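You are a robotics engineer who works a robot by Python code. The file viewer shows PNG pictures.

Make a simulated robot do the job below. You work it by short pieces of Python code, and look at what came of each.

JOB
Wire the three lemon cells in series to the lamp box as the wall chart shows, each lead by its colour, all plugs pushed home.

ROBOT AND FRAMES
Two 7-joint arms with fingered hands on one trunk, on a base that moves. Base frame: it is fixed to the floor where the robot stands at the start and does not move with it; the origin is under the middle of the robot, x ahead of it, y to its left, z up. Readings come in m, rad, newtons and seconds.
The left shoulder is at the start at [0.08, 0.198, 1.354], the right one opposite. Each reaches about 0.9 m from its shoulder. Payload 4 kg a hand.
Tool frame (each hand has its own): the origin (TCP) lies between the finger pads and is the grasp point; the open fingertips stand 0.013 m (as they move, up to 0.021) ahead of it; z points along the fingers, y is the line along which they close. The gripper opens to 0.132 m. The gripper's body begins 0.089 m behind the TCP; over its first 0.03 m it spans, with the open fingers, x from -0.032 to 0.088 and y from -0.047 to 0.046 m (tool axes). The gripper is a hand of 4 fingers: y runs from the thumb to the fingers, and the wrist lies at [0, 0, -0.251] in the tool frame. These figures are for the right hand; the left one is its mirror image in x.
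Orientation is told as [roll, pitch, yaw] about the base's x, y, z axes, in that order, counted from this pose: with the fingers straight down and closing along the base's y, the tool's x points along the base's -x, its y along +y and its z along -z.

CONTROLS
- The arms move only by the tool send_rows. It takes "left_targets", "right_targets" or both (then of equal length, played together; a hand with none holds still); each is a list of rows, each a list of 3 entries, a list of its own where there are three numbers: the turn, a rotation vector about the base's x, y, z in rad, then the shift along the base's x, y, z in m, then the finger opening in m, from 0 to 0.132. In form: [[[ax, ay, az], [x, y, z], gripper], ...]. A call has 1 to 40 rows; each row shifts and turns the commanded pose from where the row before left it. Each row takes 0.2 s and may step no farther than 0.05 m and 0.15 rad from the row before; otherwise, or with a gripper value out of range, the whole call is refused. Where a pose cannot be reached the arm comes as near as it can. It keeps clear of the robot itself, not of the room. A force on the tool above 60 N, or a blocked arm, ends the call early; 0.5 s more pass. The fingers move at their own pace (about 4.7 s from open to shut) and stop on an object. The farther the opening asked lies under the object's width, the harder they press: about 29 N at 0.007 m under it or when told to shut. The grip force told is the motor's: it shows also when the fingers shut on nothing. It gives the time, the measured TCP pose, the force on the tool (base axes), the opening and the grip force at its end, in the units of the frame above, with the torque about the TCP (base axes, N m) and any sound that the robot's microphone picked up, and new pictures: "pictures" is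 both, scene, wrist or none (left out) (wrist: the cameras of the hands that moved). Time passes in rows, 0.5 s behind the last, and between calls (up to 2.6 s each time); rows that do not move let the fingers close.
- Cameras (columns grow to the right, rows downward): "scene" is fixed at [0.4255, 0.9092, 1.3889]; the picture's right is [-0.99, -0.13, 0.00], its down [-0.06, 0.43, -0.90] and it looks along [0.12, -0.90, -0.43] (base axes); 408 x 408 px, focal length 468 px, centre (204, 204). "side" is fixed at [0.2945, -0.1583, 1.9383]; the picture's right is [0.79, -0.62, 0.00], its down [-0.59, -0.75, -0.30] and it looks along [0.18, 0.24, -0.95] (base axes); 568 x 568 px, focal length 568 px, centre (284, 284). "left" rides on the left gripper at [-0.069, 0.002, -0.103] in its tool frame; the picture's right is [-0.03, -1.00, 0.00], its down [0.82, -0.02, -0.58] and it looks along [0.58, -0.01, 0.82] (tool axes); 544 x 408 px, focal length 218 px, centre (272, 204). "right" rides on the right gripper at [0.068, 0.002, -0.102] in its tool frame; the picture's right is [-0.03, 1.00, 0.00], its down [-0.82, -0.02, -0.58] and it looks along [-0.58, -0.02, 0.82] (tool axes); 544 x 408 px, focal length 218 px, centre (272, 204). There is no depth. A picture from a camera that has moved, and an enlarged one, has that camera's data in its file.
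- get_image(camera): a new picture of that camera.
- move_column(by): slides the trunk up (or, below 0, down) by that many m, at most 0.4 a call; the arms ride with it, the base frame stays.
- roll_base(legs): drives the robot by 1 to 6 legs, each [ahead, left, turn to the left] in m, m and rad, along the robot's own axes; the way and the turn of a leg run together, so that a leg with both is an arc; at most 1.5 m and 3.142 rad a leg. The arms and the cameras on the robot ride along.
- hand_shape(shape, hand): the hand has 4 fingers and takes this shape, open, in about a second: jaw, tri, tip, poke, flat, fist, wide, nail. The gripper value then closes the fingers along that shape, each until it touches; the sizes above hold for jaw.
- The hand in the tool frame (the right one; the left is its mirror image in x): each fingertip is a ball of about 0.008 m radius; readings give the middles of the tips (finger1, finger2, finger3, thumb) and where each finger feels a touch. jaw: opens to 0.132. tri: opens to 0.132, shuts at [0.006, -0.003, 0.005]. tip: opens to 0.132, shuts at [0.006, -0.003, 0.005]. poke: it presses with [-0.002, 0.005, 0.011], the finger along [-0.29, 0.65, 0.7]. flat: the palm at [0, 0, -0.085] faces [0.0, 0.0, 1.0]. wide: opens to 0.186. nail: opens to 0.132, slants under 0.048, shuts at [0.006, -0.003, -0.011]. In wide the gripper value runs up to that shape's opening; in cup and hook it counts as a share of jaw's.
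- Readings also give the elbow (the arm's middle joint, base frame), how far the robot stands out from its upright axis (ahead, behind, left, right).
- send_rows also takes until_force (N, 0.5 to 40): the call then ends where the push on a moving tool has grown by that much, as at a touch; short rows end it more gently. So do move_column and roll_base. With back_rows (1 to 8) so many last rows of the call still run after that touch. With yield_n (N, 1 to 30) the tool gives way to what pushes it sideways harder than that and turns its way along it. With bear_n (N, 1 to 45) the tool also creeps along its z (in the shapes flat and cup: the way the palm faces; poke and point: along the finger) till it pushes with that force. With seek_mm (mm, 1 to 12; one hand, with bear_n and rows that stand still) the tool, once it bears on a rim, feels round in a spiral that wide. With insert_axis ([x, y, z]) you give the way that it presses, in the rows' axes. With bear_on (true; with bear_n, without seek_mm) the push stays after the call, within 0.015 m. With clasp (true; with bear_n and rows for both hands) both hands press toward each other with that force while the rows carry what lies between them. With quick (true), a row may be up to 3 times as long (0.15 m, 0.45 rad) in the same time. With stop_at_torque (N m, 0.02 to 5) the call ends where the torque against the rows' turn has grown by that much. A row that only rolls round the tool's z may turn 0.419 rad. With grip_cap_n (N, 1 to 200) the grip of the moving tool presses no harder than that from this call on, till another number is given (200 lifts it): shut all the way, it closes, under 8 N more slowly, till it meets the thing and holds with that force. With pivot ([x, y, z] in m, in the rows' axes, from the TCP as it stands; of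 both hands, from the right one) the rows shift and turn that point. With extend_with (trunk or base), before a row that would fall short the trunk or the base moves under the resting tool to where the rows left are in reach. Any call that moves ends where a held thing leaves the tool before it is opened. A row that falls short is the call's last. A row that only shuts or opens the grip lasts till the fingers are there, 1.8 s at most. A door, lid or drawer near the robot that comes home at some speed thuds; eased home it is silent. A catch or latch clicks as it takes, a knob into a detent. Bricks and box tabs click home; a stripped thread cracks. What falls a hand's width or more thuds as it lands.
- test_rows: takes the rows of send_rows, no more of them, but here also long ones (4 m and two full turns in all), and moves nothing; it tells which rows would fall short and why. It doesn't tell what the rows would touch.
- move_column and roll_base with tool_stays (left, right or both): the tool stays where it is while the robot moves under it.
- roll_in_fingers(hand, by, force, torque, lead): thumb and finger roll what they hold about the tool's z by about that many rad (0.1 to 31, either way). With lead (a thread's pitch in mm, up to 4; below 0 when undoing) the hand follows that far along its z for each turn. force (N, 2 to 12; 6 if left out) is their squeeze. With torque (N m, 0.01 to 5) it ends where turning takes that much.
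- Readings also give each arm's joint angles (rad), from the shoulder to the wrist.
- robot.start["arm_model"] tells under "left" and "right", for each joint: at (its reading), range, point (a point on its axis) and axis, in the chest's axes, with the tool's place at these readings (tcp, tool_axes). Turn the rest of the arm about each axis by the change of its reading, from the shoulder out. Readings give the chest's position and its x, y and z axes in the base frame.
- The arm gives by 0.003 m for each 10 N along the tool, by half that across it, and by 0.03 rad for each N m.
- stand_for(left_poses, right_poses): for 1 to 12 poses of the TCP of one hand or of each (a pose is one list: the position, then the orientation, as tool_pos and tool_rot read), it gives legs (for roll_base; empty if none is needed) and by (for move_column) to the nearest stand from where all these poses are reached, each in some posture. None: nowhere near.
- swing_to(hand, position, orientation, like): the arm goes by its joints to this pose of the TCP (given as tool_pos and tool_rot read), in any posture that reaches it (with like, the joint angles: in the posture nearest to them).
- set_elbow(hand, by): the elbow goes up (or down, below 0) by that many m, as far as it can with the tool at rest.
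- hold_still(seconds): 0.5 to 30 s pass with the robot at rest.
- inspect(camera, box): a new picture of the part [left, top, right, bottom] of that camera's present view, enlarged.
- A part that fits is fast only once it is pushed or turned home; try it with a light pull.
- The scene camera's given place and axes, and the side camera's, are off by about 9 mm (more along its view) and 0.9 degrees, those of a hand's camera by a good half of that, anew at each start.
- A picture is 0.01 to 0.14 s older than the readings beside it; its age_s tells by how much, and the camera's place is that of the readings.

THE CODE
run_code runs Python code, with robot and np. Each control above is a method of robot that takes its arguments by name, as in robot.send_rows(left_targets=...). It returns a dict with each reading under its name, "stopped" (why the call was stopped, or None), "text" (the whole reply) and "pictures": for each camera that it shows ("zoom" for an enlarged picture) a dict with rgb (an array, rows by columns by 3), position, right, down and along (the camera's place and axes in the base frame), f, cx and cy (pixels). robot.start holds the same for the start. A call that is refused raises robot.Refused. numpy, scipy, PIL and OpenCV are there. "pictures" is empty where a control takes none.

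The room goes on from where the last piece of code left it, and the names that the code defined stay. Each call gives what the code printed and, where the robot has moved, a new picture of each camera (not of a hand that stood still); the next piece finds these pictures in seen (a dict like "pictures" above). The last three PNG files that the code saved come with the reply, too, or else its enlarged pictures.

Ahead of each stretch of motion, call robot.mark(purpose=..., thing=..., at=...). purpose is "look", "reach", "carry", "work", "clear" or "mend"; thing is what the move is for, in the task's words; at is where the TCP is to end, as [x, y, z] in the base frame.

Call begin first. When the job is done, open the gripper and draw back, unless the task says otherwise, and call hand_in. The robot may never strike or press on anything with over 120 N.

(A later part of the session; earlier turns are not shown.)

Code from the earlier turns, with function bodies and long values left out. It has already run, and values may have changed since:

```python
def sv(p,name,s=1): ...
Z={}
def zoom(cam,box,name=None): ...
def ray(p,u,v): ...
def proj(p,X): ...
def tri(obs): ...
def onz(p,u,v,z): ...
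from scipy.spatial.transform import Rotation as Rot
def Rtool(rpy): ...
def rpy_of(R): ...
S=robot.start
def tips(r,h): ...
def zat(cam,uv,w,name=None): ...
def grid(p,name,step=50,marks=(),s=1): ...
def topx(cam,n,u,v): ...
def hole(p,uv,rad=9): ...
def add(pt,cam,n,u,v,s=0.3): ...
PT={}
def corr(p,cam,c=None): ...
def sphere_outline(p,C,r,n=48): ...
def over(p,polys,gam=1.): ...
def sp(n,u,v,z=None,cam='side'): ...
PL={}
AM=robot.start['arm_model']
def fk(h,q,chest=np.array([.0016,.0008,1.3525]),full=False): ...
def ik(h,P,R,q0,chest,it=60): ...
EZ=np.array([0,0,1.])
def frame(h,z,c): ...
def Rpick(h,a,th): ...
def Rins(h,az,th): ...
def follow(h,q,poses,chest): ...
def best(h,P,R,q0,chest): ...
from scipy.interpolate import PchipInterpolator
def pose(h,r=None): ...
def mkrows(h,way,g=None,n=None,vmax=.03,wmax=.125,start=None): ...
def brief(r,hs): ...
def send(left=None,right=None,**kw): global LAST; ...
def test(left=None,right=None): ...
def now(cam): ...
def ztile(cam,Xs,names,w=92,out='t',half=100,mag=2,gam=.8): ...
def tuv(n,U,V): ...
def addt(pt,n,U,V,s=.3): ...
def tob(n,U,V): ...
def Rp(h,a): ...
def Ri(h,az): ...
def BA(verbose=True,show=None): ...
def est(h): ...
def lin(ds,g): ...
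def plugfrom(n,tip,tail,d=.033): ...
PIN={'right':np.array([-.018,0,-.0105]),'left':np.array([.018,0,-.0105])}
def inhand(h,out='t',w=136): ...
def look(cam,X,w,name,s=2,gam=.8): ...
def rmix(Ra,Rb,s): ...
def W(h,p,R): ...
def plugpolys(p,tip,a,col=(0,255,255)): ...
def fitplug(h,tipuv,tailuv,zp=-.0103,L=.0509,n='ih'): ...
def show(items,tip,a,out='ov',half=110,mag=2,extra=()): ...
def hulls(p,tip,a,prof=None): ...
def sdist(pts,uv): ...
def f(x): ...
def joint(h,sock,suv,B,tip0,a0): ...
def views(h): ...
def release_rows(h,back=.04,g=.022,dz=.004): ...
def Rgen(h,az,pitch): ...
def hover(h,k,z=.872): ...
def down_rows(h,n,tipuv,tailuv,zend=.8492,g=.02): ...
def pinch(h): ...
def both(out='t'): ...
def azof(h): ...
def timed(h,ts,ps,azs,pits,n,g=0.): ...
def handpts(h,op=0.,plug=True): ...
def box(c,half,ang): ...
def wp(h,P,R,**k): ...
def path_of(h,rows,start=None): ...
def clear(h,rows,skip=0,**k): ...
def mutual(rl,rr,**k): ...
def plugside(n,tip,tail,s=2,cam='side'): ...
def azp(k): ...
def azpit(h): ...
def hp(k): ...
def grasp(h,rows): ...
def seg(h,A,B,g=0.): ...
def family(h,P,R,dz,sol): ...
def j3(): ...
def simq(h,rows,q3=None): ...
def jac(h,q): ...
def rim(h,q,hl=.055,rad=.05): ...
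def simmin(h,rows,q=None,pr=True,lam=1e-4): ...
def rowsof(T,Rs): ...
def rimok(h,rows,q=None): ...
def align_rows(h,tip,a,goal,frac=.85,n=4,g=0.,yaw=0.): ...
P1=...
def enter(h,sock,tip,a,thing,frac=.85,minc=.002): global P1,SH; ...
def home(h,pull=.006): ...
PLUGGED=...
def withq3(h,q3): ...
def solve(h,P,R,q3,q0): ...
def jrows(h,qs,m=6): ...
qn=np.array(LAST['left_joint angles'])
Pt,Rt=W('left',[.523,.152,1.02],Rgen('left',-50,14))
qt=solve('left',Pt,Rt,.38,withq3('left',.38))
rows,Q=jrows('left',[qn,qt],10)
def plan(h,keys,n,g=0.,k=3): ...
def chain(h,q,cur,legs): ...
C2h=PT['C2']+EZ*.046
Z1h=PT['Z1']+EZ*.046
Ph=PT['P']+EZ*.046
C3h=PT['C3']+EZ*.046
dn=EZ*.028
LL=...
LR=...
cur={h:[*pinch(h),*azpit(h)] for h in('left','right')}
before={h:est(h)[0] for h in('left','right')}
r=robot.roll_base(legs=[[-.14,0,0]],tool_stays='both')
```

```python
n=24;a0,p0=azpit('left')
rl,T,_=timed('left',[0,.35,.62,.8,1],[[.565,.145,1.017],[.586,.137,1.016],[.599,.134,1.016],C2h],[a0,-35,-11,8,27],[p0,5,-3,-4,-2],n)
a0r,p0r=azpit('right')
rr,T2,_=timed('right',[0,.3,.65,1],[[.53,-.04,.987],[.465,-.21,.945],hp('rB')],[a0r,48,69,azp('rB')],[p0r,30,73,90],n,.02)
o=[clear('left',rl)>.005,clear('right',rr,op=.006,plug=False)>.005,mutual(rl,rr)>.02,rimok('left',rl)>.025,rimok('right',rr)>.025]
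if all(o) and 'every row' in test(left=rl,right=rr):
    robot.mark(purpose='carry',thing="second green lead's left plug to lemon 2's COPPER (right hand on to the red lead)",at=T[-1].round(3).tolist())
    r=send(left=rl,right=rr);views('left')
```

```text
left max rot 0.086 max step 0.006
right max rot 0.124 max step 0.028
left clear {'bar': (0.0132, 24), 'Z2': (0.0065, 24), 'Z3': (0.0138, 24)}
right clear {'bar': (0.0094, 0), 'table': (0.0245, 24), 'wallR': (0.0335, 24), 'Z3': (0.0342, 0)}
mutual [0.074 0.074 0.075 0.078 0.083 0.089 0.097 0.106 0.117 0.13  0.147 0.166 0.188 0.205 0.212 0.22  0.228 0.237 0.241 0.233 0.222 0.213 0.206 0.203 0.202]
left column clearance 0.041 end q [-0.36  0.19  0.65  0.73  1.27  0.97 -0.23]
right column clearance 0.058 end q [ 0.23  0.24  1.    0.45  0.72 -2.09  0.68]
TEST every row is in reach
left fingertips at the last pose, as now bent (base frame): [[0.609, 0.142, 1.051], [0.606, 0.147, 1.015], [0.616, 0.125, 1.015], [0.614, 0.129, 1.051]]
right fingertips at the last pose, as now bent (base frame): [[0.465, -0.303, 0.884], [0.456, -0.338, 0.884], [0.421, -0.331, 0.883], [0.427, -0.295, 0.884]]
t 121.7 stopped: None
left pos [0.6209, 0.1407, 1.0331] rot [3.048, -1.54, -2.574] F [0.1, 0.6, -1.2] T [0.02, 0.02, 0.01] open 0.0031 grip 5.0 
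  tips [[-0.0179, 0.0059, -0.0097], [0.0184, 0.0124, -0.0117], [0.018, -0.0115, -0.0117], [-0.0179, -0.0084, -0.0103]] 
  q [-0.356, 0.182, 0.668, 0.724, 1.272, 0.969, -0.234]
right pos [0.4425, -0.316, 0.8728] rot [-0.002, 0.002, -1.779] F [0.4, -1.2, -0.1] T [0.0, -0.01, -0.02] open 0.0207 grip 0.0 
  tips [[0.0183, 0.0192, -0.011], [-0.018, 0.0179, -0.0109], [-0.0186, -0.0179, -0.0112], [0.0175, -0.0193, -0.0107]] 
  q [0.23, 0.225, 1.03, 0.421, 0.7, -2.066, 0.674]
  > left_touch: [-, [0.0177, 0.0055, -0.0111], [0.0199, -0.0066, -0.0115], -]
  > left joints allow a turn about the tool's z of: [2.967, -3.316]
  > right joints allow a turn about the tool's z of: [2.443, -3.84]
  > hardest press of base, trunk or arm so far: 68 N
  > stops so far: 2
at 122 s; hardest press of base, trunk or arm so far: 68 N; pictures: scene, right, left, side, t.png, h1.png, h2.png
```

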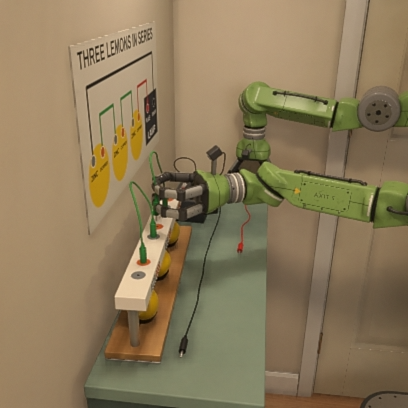

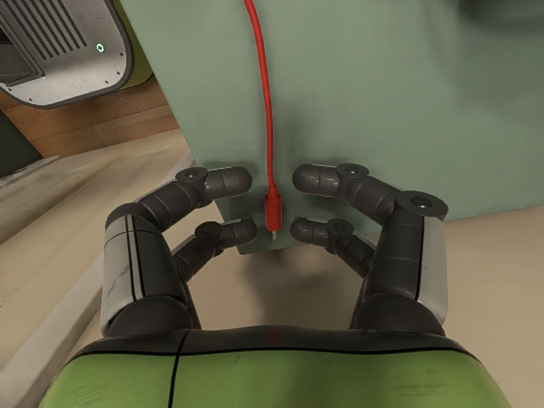

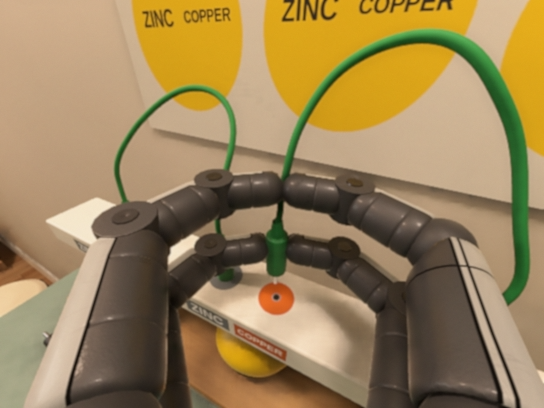

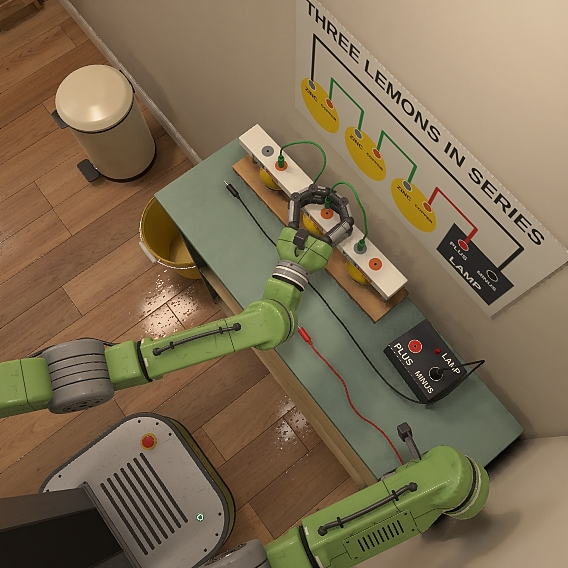

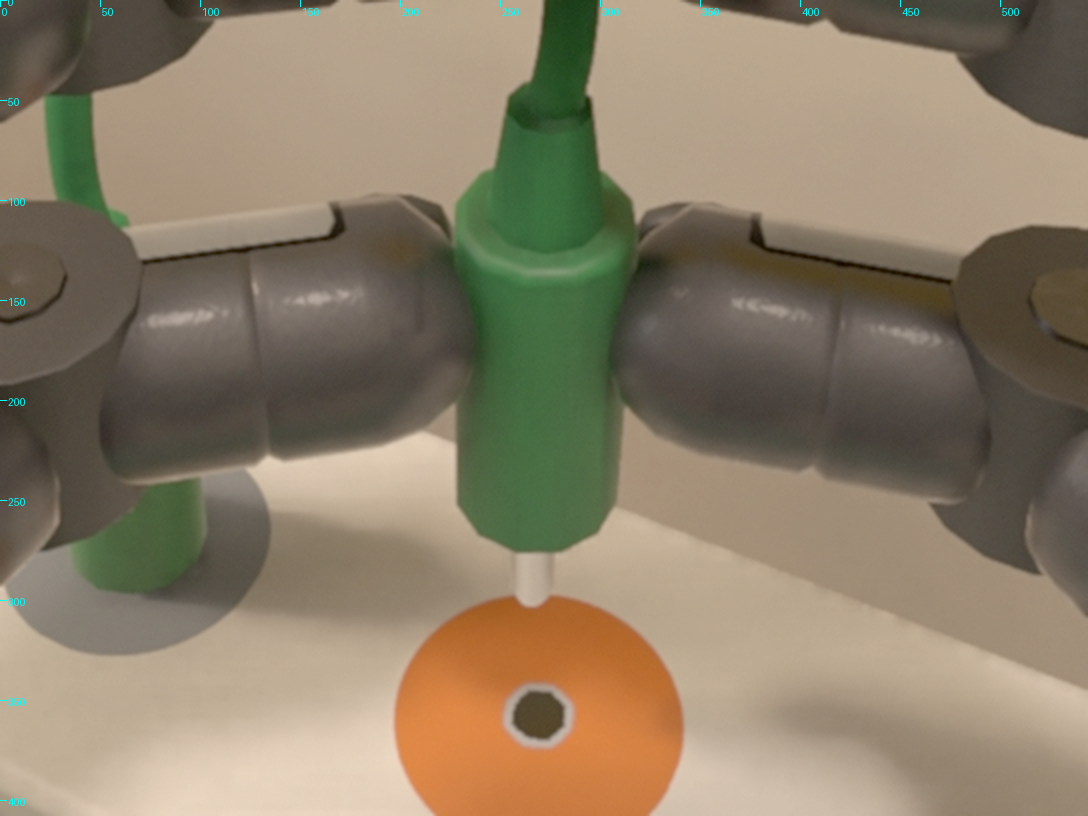

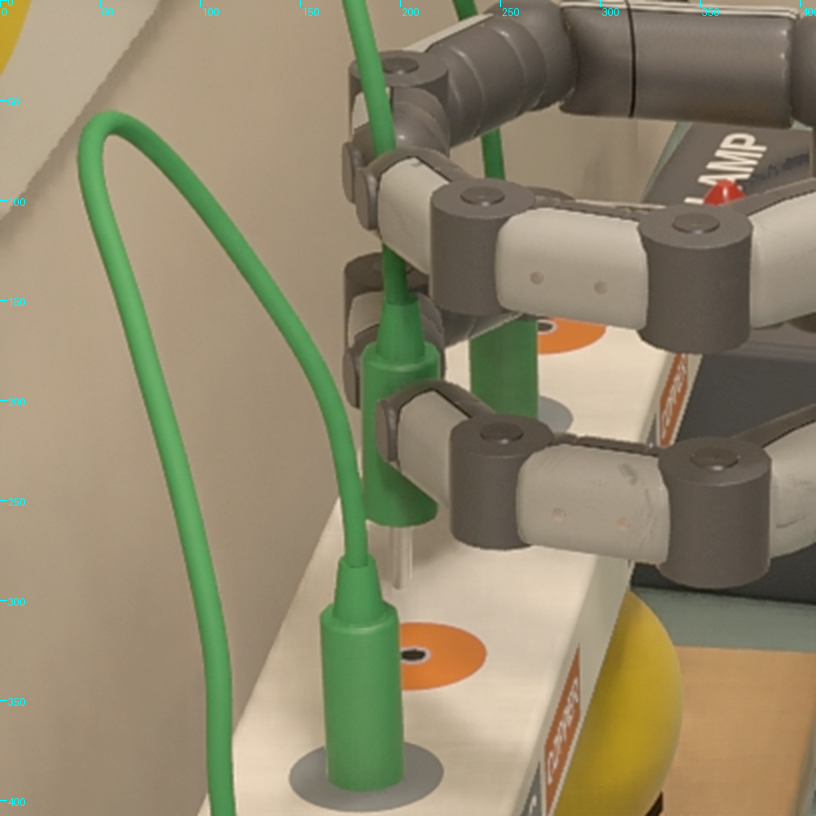

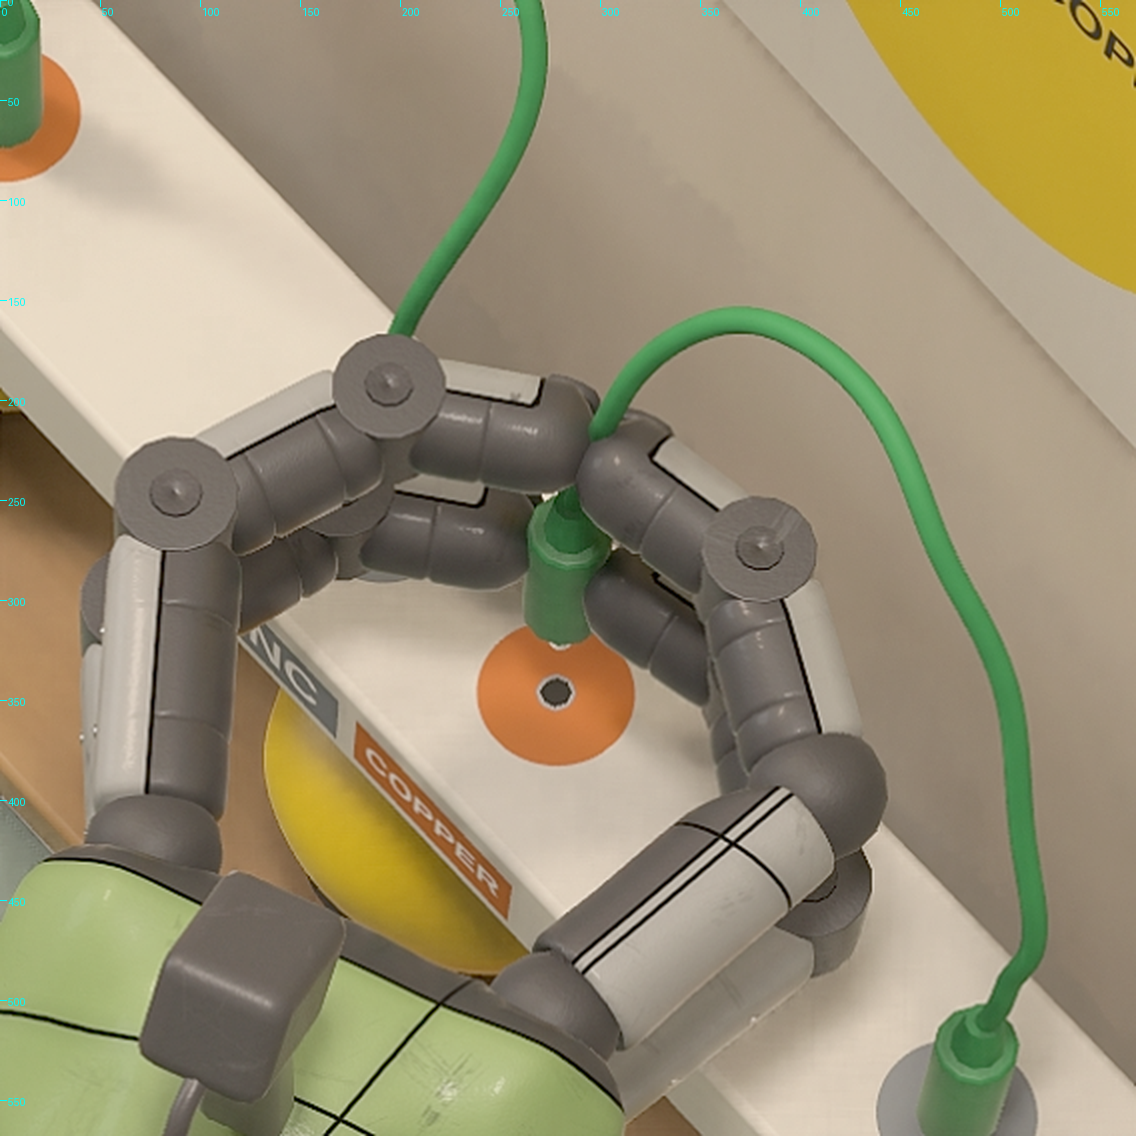

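```python
tip,a=fitplug('left',(266,301.5),(274.5,53),L=.0504)
B=[('ih',0,531,607),('ih',0,513,570),('ih',0,552,570),('ih',1,455,222),('ih',1,635,222),('ih',1,458,495),('ih',1,617,495),('ih',1,536,553),('ih',1,474,178),('ih',1,617,180),('ih',2,507,103),('ih',2,592,104),('ih',2,525,84),('ih',2,493,185),('ih',2,603,190),
('h1',0,389,550),('h1',0,412,550),('h1',0,401,590),('h1',1,362,355),('h1',1,438,355),('h1',1,364,508),('h1',1,437,508),('h1',1,400,527),('h1',2,383,299),('h1',2,417,298),('h2',1,528,537),('h2',1,611,540),('h2',1,525,610),('h2',1,560,644),('h2',0,559,649)]
tip,a=joint('left','C2',(539,715),B,tip,a)
enter('left','C2',tip,a,"green plug into lemon 2's COPPER")
```

```text
tool tip [ 0.0516 -0.0002 -0.0104] tail [ 0.0012  0.0006 -0.0102] axis [ 0.9999 -0.0159 -0.0043] | world tip [0.6129 0.137  0.9815] axis [ 0.0294  0.0004 -0.9996]
res [ 1.1 -0.6 -1.5 -0.7 -1.9 -1.1 -0.1  0.1  1.2  1.4 -0.6 -1.1 -1.5 -0.1  0.9  0.5  0.8  0.3 -0.1 -0.4 -1.4 -1.  -0.8 -0.   0.   0.2 -1.1 -1.3 -0.6 -0.3  0.1
  0.3 -0.2  0.2  1.7  0.7]
to socket [-0.0012 -0.0017 -0.0132] +- [0.0001 0.0001 0.0001] axis [ 0.0343  0.0039 -0.9994] +- [0.0039 0.0025] off [-0.0002  0.0003  0.002 ] tool tip [ 0.0522 -0.0002 -0.0092] axis [ 0.9999 -0.0151  0.0017]
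residual tilt [ 0.0052  0.0006 -1.    ]
left clear {'bar': (0.0067, 5), 'Z2': (0.007, 0), 'Z3': (0.0124, 5)}
left column clearance 0.092 end q [-0.36  0.21  0.61  0.69  1.25  0.97 -0.19]
TEST every row is in reach
left fingertips at the last pose, as now bent (base frame): [[0.61, 0.14, 1.023], [0.605, 0.145, 0.987], [0.616, 0.124, 0.987], [0.615, 0.127, 1.023]]
t 124.0 stopped: None
left pos [0.6226, 0.1399, 1.0151] rot [2.336, -1.554, -1.862] F [-0.9, 0.6, 1.7] T [-0.01, 0.04, 0.01] open 0.0031 grip 4.8 
  tips [[-0.0179, 0.0059, -0.0097], [0.0184, 0.0124, -0.0117], [0.018, -0.0115, -0.0117], [-0.0179, -0.0084, -0.0103]] 
  q [-0.358, 0.208, 0.632, 0.695, 1.262, 0.972, -0.206]
  > left_touch: [-, [0.0181, 0.0059, -0.011], [0.0178, -0.0054, -0.011], -]
  > left joints allow a turn about the tool's z of: [2.967, -3.316]
  > hardest press of base, trunk or arm so far: 68 N
  > stops so far: 2
sunk [ 0.0005  0.0008 -0.0075]
at 124 s; hardest press of base, trunk or arm so far: 68 N; pictures: scene, left, side, t.png
```

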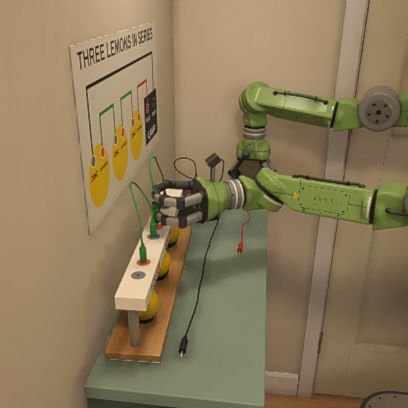

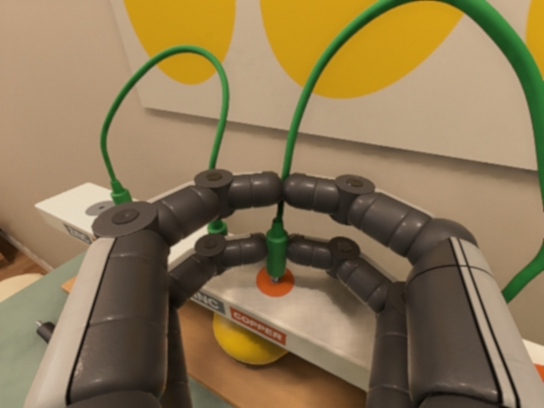

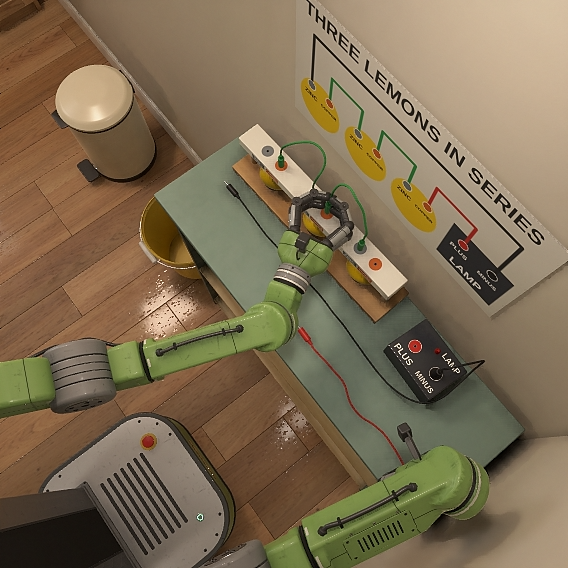

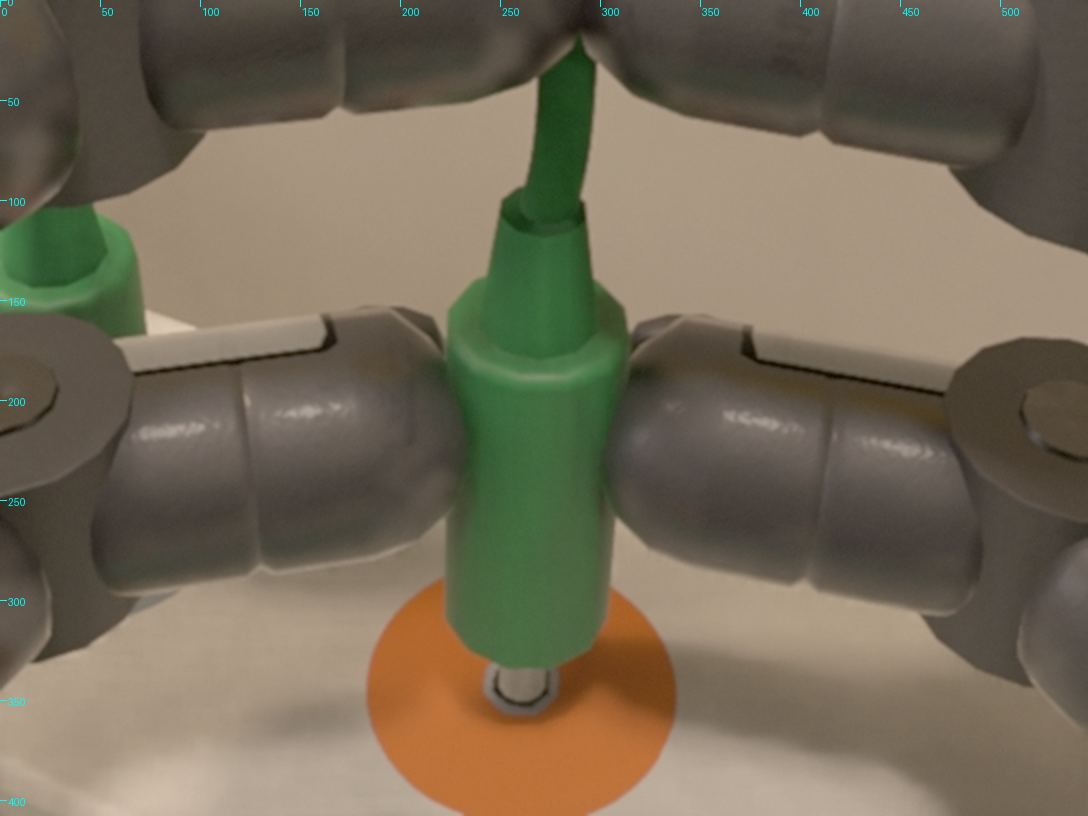

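```python
home('left')
look('side',np.array([.535,.325,.857]),94,'h2')
c,a=PL['rB'];ztile('right',[c+a*.004],['pright'],w=136,half=170,mag=2,gam=.6,out='pright')
```

```text
t 126.1 stopped: None
left pos [0.6201, 0.1391, 1.0087] rot [2.276, -1.558, -1.806] F [-0.5, 0.3, 9.7] T [-0.03, 0.12, 0.03] open 0.0013 grip 13.5 
  tips [[-0.0185, 0.0062, -0.0108], [0.0184, 0.0124, -0.0117], [0.0188, -0.0104, -0.0122], [-0.0182, -0.0073, -0.0114]] 
  q [-0.358, 0.223, 0.607, 0.682, 1.248, 0.972, -0.182]
  > left_touch: [-, [0.018, 0.0061, -0.0114], [0.0185, -0.0047, -0.0113], -]
  > left joints allow a turn about the tool's z of: [3.142, -3.316]
  > hardest press of base, trunk or arm so far: 68 N
  > stops so far: 2
sunk [-0.0002  0.0001 -0.0142]
at 126 s; hardest press of base, trunk or arm so far: 68 N; pictures: scene, left, side, t.png, h2.png, pright.png
```

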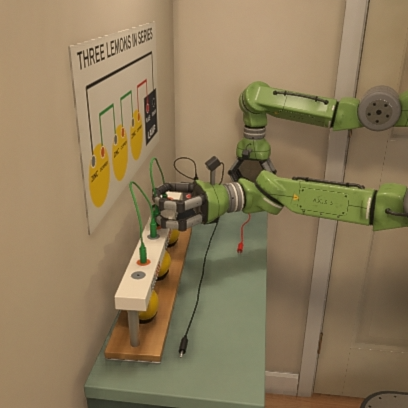

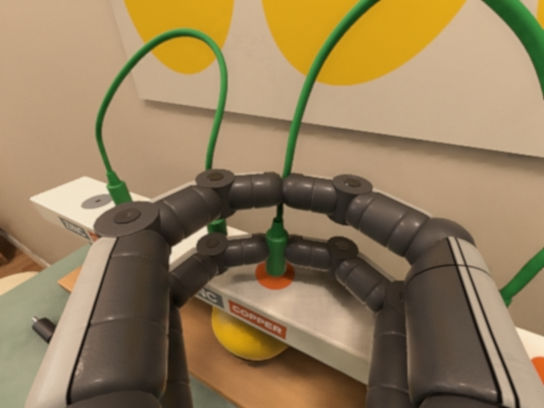

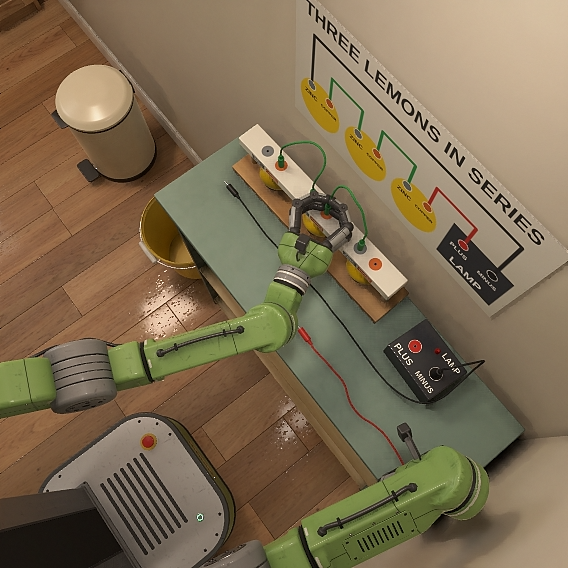

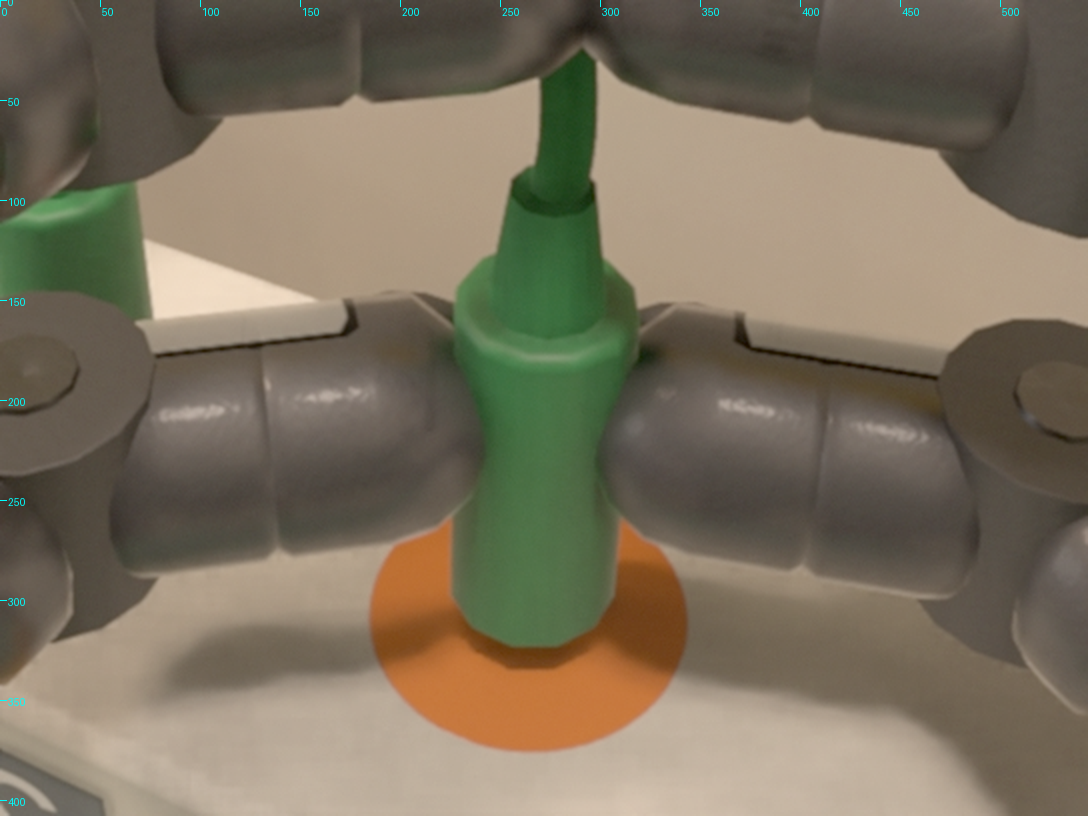

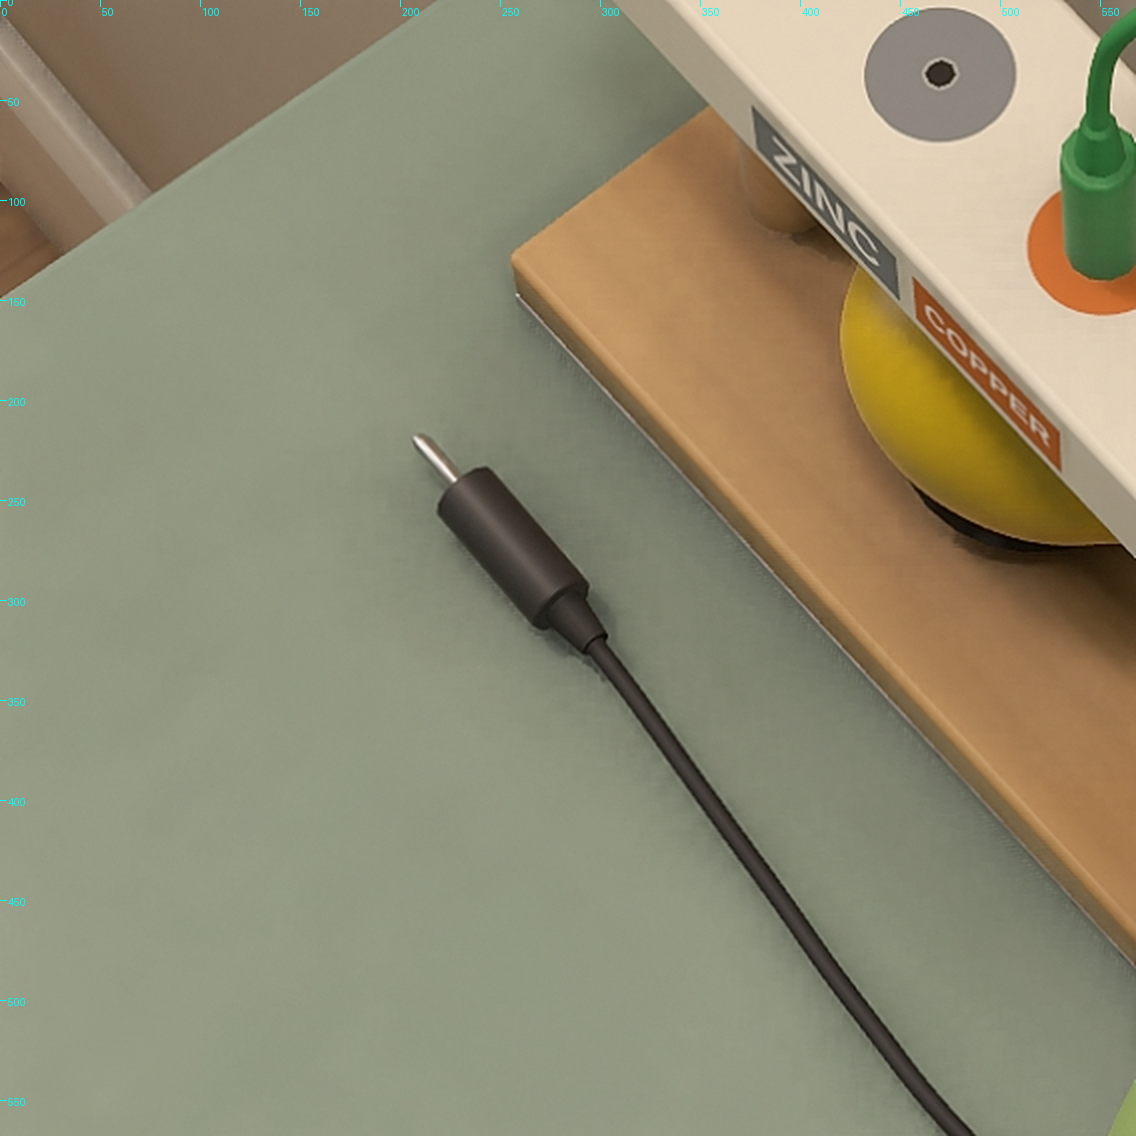

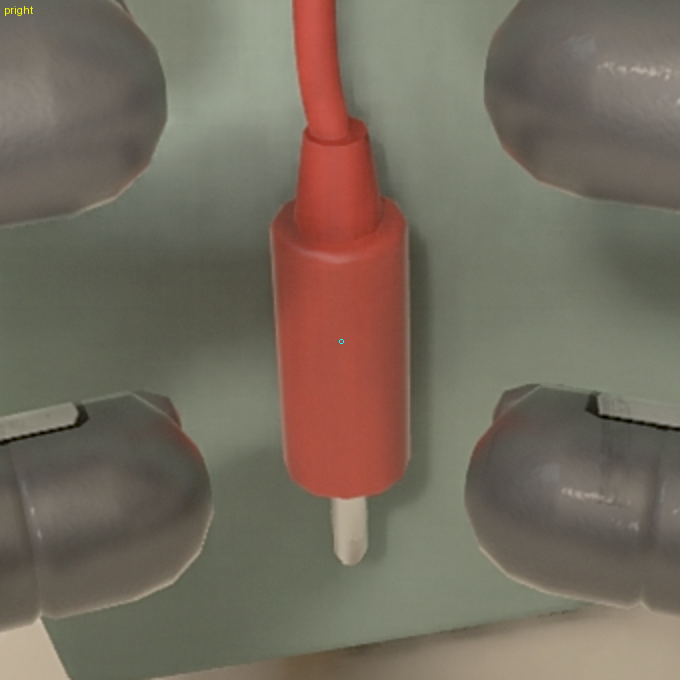

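```python
PL['kA']=plugside('h2',(417,437),(594,645));KAz=dict(Z['h2'])
r=send(left=lin([[0,0,-.001]]*3,0.),until_force=7);print(est('left')[0]-P1);inhand('left')
```

```text
len 0.0508 pinch [0.5288 0.3278 0.8573] ang 90.4
t 126.9 stopped: None
left pos [0.6204, 0.1386, 1.0049] rot [2.195, -1.559, -1.72] F [-0.6, 1.1, 8.5] T [-0.04, 0.08, -0.01] open 0.0013 grip 14.3 
  tips [[-0.0185, 0.0062, -0.0108], [0.0184, 0.0124, -0.0117], [0.0188, -0.0104, -0.0122], [-0.0182, -0.0073, -0.0114]] 
  q [-0.358, 0.227, 0.599, 0.681, 1.241, 0.974, -0.171]
  > left_touch: [-, [0.0183, 0.0066, -0.0106], [0.0175, -0.0046, -0.0105], -]
  > left joints allow a turn about the tool's z of: [3.142, -3.316]
  > heard: snap
  > hardest press of base, trunk or arm so far: 68 N
  > stops so far: 2
[-0.0006 -0.0007 -0.0183]
at 127 s; hardest press of base, trunk or arm so far: 68 N; pictures: scene, left, side, t.png
```

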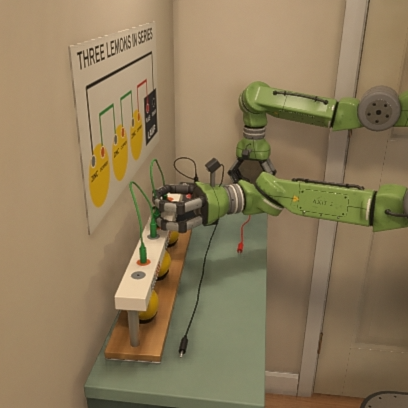

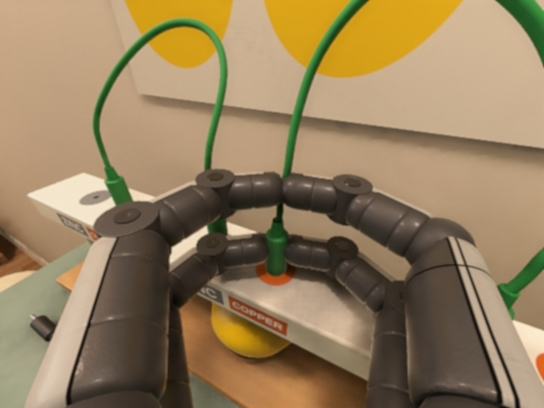

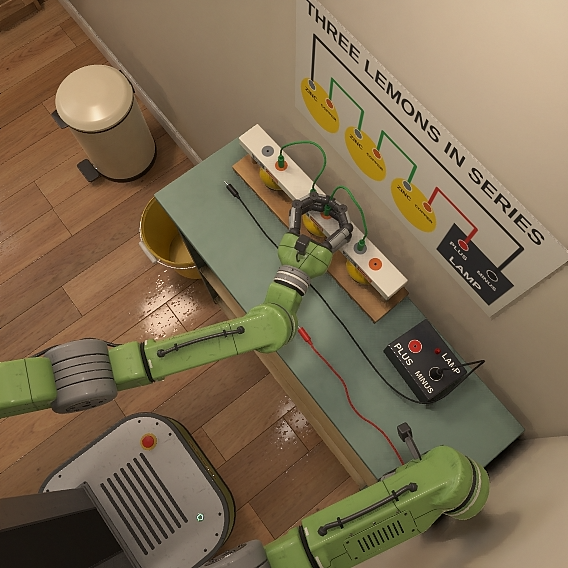

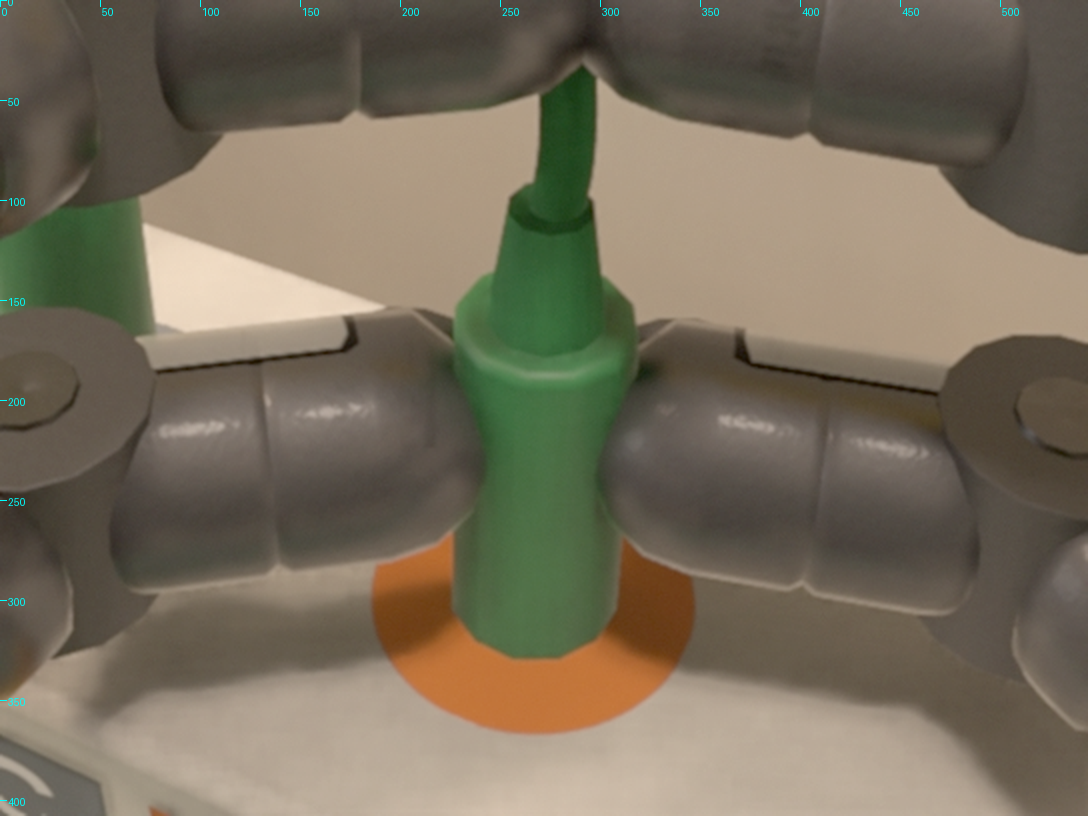

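```python
z0=est('left')[0];r=send(left=lin([[0,0,.0026]]*3+[[0,0,0]]*3,0.));rose=est('left')[0]-z0;print('rose',rose)
if rose[2]<.002:
    rows,Pe=release_rows('left',g=.02);clear('left',rows,op=.006,plug=False)
    if rimok('left',rows)>.025:
        robot.mark(purpose='clear',thing="green plug in lemon 2's COPPER",at=Pe.round(3).tolist())
        r=send(left=rows);PLUGGED+=['C2']
n=28;a0,p0=azpit('left');KH=[.4935,.3275,.897]
for pm in(2,-2,-5):
    rl,T,_=timed('left',[0,.28,.55,.82,1],[[.565,.15,.995],[.535,.24,.99],[.498,.315,.94],KH],[a0,-8,-45,-78,azp('kA')],[p0,pm,20,66,90],n,.02)
    clear('left',rl,op=.006,plug=False);rimok('left',rl)
look('scene',PT['C2']+[0,-.02,.02],68,'h1')
```

```text
t 128.4 stopped: None
left pos [0.6213, 0.1408, 1.006] rot [1.79, -1.558, -1.32] F [-0.3, -1.4, -1.4] T [-0.03, 0.02, 0.03] open 0.0012 grip 14.5 
  tips [[-0.0185, 0.0062, -0.0108], [0.0184, 0.0124, -0.0117], [0.0188, -0.0104, -0.0122], [-0.0182, -0.0073, -0.0114]] 
  q [-0.36, 0.215, 0.614, 0.688, 1.253, 0.974, -0.19]
  > left_mean force: [0.04, 0.05, -0.4]
  > left_touch: [-, [0.0184, 0.0059, -0.0107], [0.0184, -0.0047, -0.0108], -]
  > right_mean force: [-0.04, -0.08, 0.16]
  > left joints allow a turn about the tool's z of: [2.967, -3.316]
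  > hardest press of base, trunk or arm so far: 68 N
  > stops so far: 2
rose [0.0001 0.001  0.0012]
left clear {'bar': (0.0059, 5), 'Z2': (0.0083, 5), 'Z3': (0.0082, 0)}
left column clearance 0.077 end q [-0.42  0.07  0.71  0.78  1.27  1.05 -0.27]
t 131.3 stopped: None
left pos [0.5853, 0.1215, 1.0107] rot [1.791, -1.557, -1.322] F [0.3, 0.5, -0.1] T [0.0, 0.01, 0.0] open 0.021 grip 0.1 
  tips [[-0.0182, 0.0176, -0.0112], [0.018, 0.0181, -0.0116], [0.0181, -0.0186, -0.0105], [-0.0182, -0.0178, -0.0109]] 
  q [-0.422, 0.07, 0.71, 0.784, 1.278, 1.047, -0.278]
  > left joints allow a turn about the tool's z of: [2.967, -3.316]
  > hardest press of base, trunk or arm so far: 68 N
  > stops so far: 2
left max rot 0.156 max step 0.017
left clear {'bar': (0.012, 0), 'board': (0.0347, 28), 'table': (0.039, 28), 'lemon0': (0.0155, 28), 'C1': (0.0234, 15), 'Z2': (0.0294, 9), 'Z3': (0.024, 0), 'C2': (0.0303, 3)}
left column clearance 0.009 end q [ 0.21  0.56  0.91  0.07  0.59 -1.86  0.39]
left max rot 0.154 max step 0.017
left clear {'bar': (0.012, 0), 'board': (0.0347, 28), 'table': (0.039, 28), 'lemon0': (0.0155, 28), 'C1': (0.0235, 15), 'Z2': (0.0308, 8), 'Z3': (0.024, 0), 'C2': (0.0305, 3)}
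left column clearance 0.028 end q [ 0.21  0.53  0.74  0.39  0.68 -2.03  0.48]
left max rot 0.153 max step 0.017
left clear {'bar': (0.012, 0), 'board': (0.0347, 28), 'table': (0.039, 28), 'lemon0': (0.0155, 28), 'C1': (0.0236, 15), 'Z2': (0.0308, 8), 'Z3': (0.024, 0), 'C2': (0.0305, 3)}
left column clearance 0.047 end q [ 0.21  0.65  0.29  0.86  0.82 -2.25  0.62]
at 131 s; hardest press of base, trunk or arm so far: 68 N; pictures: scene, left, side, h1.png
```

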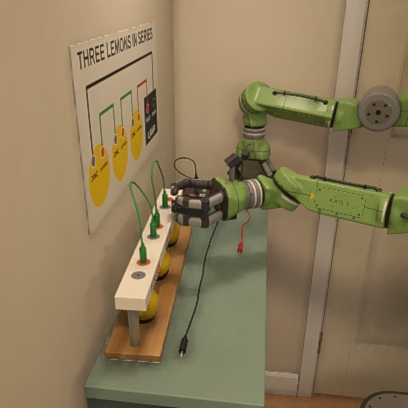

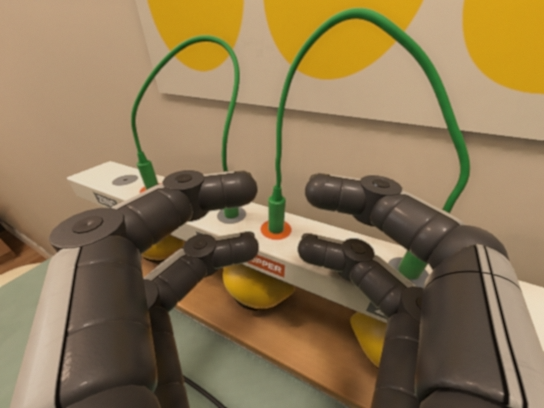

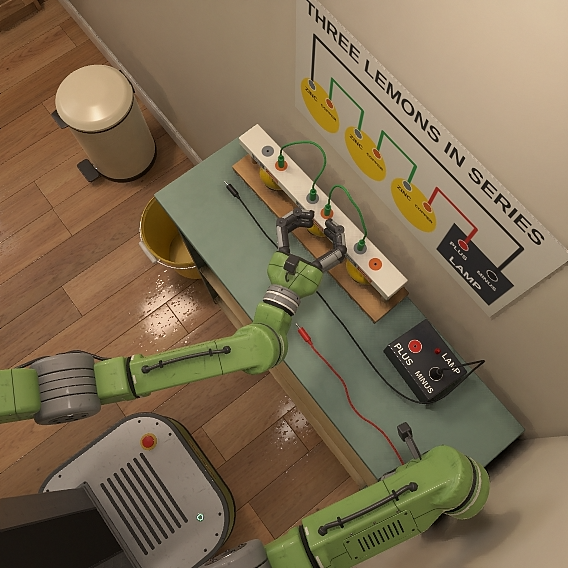

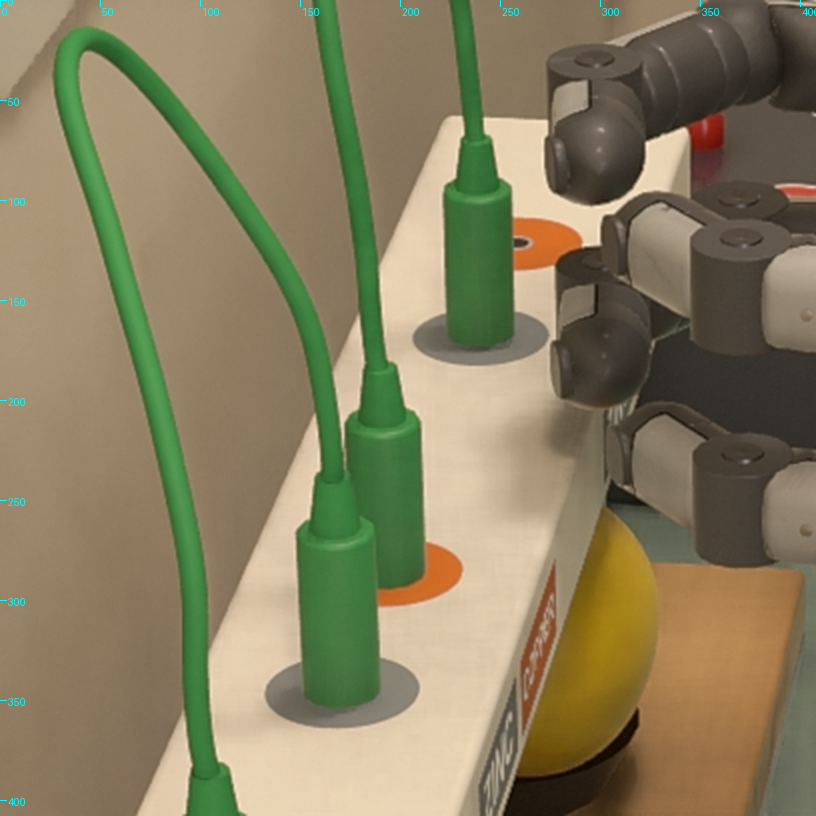

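```python
n=31
rl,T,_=timed('left',[0,.28,.55,.82,1],[[.565,.15,.995],[.533,.24,.99],[.496,.315,.94],KH],[a0,-8,-45,-78,azp('kA')],[p0,-4.5,20,66,90],n,.02)
for i in range(18,n): rl[i][2]=.09
rr=lin([[0,0,0]]*(n-6),.02)+down_rows('right','pright',(351,563),(334,131),zend=.8488)
if clear('left',rl,op=.012,plug=False)>.005 and rimok('left',rl)>.03 and 'every row' in test(left=rl,right=rr):
    robot.mark(purpose='reach',thing="red lead's right plug (left hand on to the black lead's left plug)",at=path_of('right',rr)[-1][0].round(3).tolist())
    r=send(left=rl,right=rr)
    if not r['stopped']:
        r=send(right=lin([[0,0,0]]*3,.02),bear_n=3)
        if est('right')[0][2]<.8495: r=send(right=lin([[0,0,0]]*2,0.),bear_n=3,grip_cap_n=5)
inhand('right');look('scene',PL['kA'][0]+[-.01,0,.025],90,'h1')
```

```text
left max rot 0.137 max step 0.015
len 0.0511 pinch [ 0.4389 -0.3336  0.8573] ang -101.3
right d [ 0.001  -0.0008 -0.0244] rv [-0.0028 -0.0035  0.0114]
left clear {'bar': (0.0118, 0), 'board': (0.0314, 31), 'table': (0.039, 31), 'lemon0': (0.0107, 31), 'C1': (0.0212, 17), 'Z2': (0.0297, 9), 'Z3': (0.019, 0), 'C2': (0.0328, 3)}
left column clearance 0.045 end q [ 0.21  0.61  0.4   0.77  0.79 -2.21  0.59]
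TEST every row is in reach
left fingertips at the last pose, as now bent (base frame): [[0.512, 0.292, 0.897], [0.512, 0.328, 0.897], [0.475, 0.328, 0.897], [0.476, 0.292, 0.897]]
right fingertips at the last pose, as now bent (base frame): [[0.465, -0.303, 0.859], [0.457, -0.339, 0.859], [0.422, -0.332, 0.859], [0.428, -0.296, 0.859]]
t 138.6 stopped: None
left pos [0.4956, 0.3093, 0.8863] rot [0.003, -0.005, -1.558] F [-0.3, -0.6, 0.2] T [-0.02, 0.01, 0.0] open 0.0895 grip 0.0 
  tips [[-0.0184, 0.0533, 0.0048], [0.0182, 0.0524, 0.0054], [0.0178, -0.0519, 0.0053], [-0.0179, -0.0527, 0.0044]] 
  q [0.206, 0.616, 0.354, 0.803, 0.791, -2.21, 0.592]
right pos [0.4433, -0.3162, 0.8484] rot [-0.006, 0.003, -1.769] F [0.1, -0.8, -0.9] T [-0.01, 0.01, 0.02] open 0.0207 grip 0.2 
  tips [[0.0183, 0.0192, -0.011], [-0.018, 0.0179, -0.0109], [-0.0186, -0.0179, -0.0112], [0.0175, -0.0193, -0.0107]] 
  q [0.23, 0.246, 0.922, 0.461, 0.661, -1.997, 0.627]
  > left joints allow a turn about the tool's z of: [3.665, -2.443]
  > right joints allow a turn about the tool's z of: [2.443, -3.665]
  > hardest press of base, trunk or arm so far: 68 N
  > stops so far: 2
t 139.7 stopped: None
right pos [0.4442, -0.317, 0.8466] rot [-0.002, 0.0, -1.77] F [1.2, 0.5, 2.8] T [-0.01, -0.01, -0.02] open 0.0207 grip 0.1 
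  tips [[0.0177, 0.0174, -0.0107], [-0.018, 0.0179, -0.0109], [-0.0186, -0.0179, -0.0112], [0.0175, -0.0193, -0.0107]] 
  q [0.232, 0.248, 0.918, 0.461, 0.658, -1.991, 0.623]
  > left_mean force: [0.01, 0.12, 0.31]
  > right_mean force: [0.07, 0.14, 1.93]
  > right_touch: [[0.018, 0.0163, -0.0028], [-0.0181, 0.0181, -0.0027], [-0.0187, -0.0179, -0.003], -]
  > right joints allow a turn about the tool's z of: [2.443, -3.665]
  > hardest press of base, trunk or arm so far: 68 N
  > stops so far: 2
t 141.8 stopped: None
right pos [0.4435, -0.3168, 0.8458] rot [-0.004, 0.002, -1.77] F [1.0, -0.5, 2.2] T [0.05, -0.01, 0.01] open 0.0029 grip 5.3 
  tips [[0.018, 0.0066, -0.0101], [-0.0179, 0.0121, -0.0116], [-0.0174, -0.0116, -0.0105], [0.0185, -0.0086, -0.0114]] 
  q [0.232, 0.244, 0.922, 0.461, 0.661, -1.993, 0.625]
  > left_mean force: [-0.28, -0.37, -0.11]
  > right_mean force: [0.56, -0.12, 2.43]
  > right_touch: [[0.0189, 0.006, -0.003], [-0.0191, 0.0055, -0.0099], [-0.0177, -0.0058, -0.0103], [0.018, -0.0082, -0.0031]]
  > right joints allow a turn about the tool's z of: [2.443, -3.665]
  > hardest press of base, trunk or arm so far: 68 N
  > stops so far: 2
at 142 s; hardest press of base, trunk or arm so far: 68 N; pictures: scene, right, left, side, t.png, h1.png
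```

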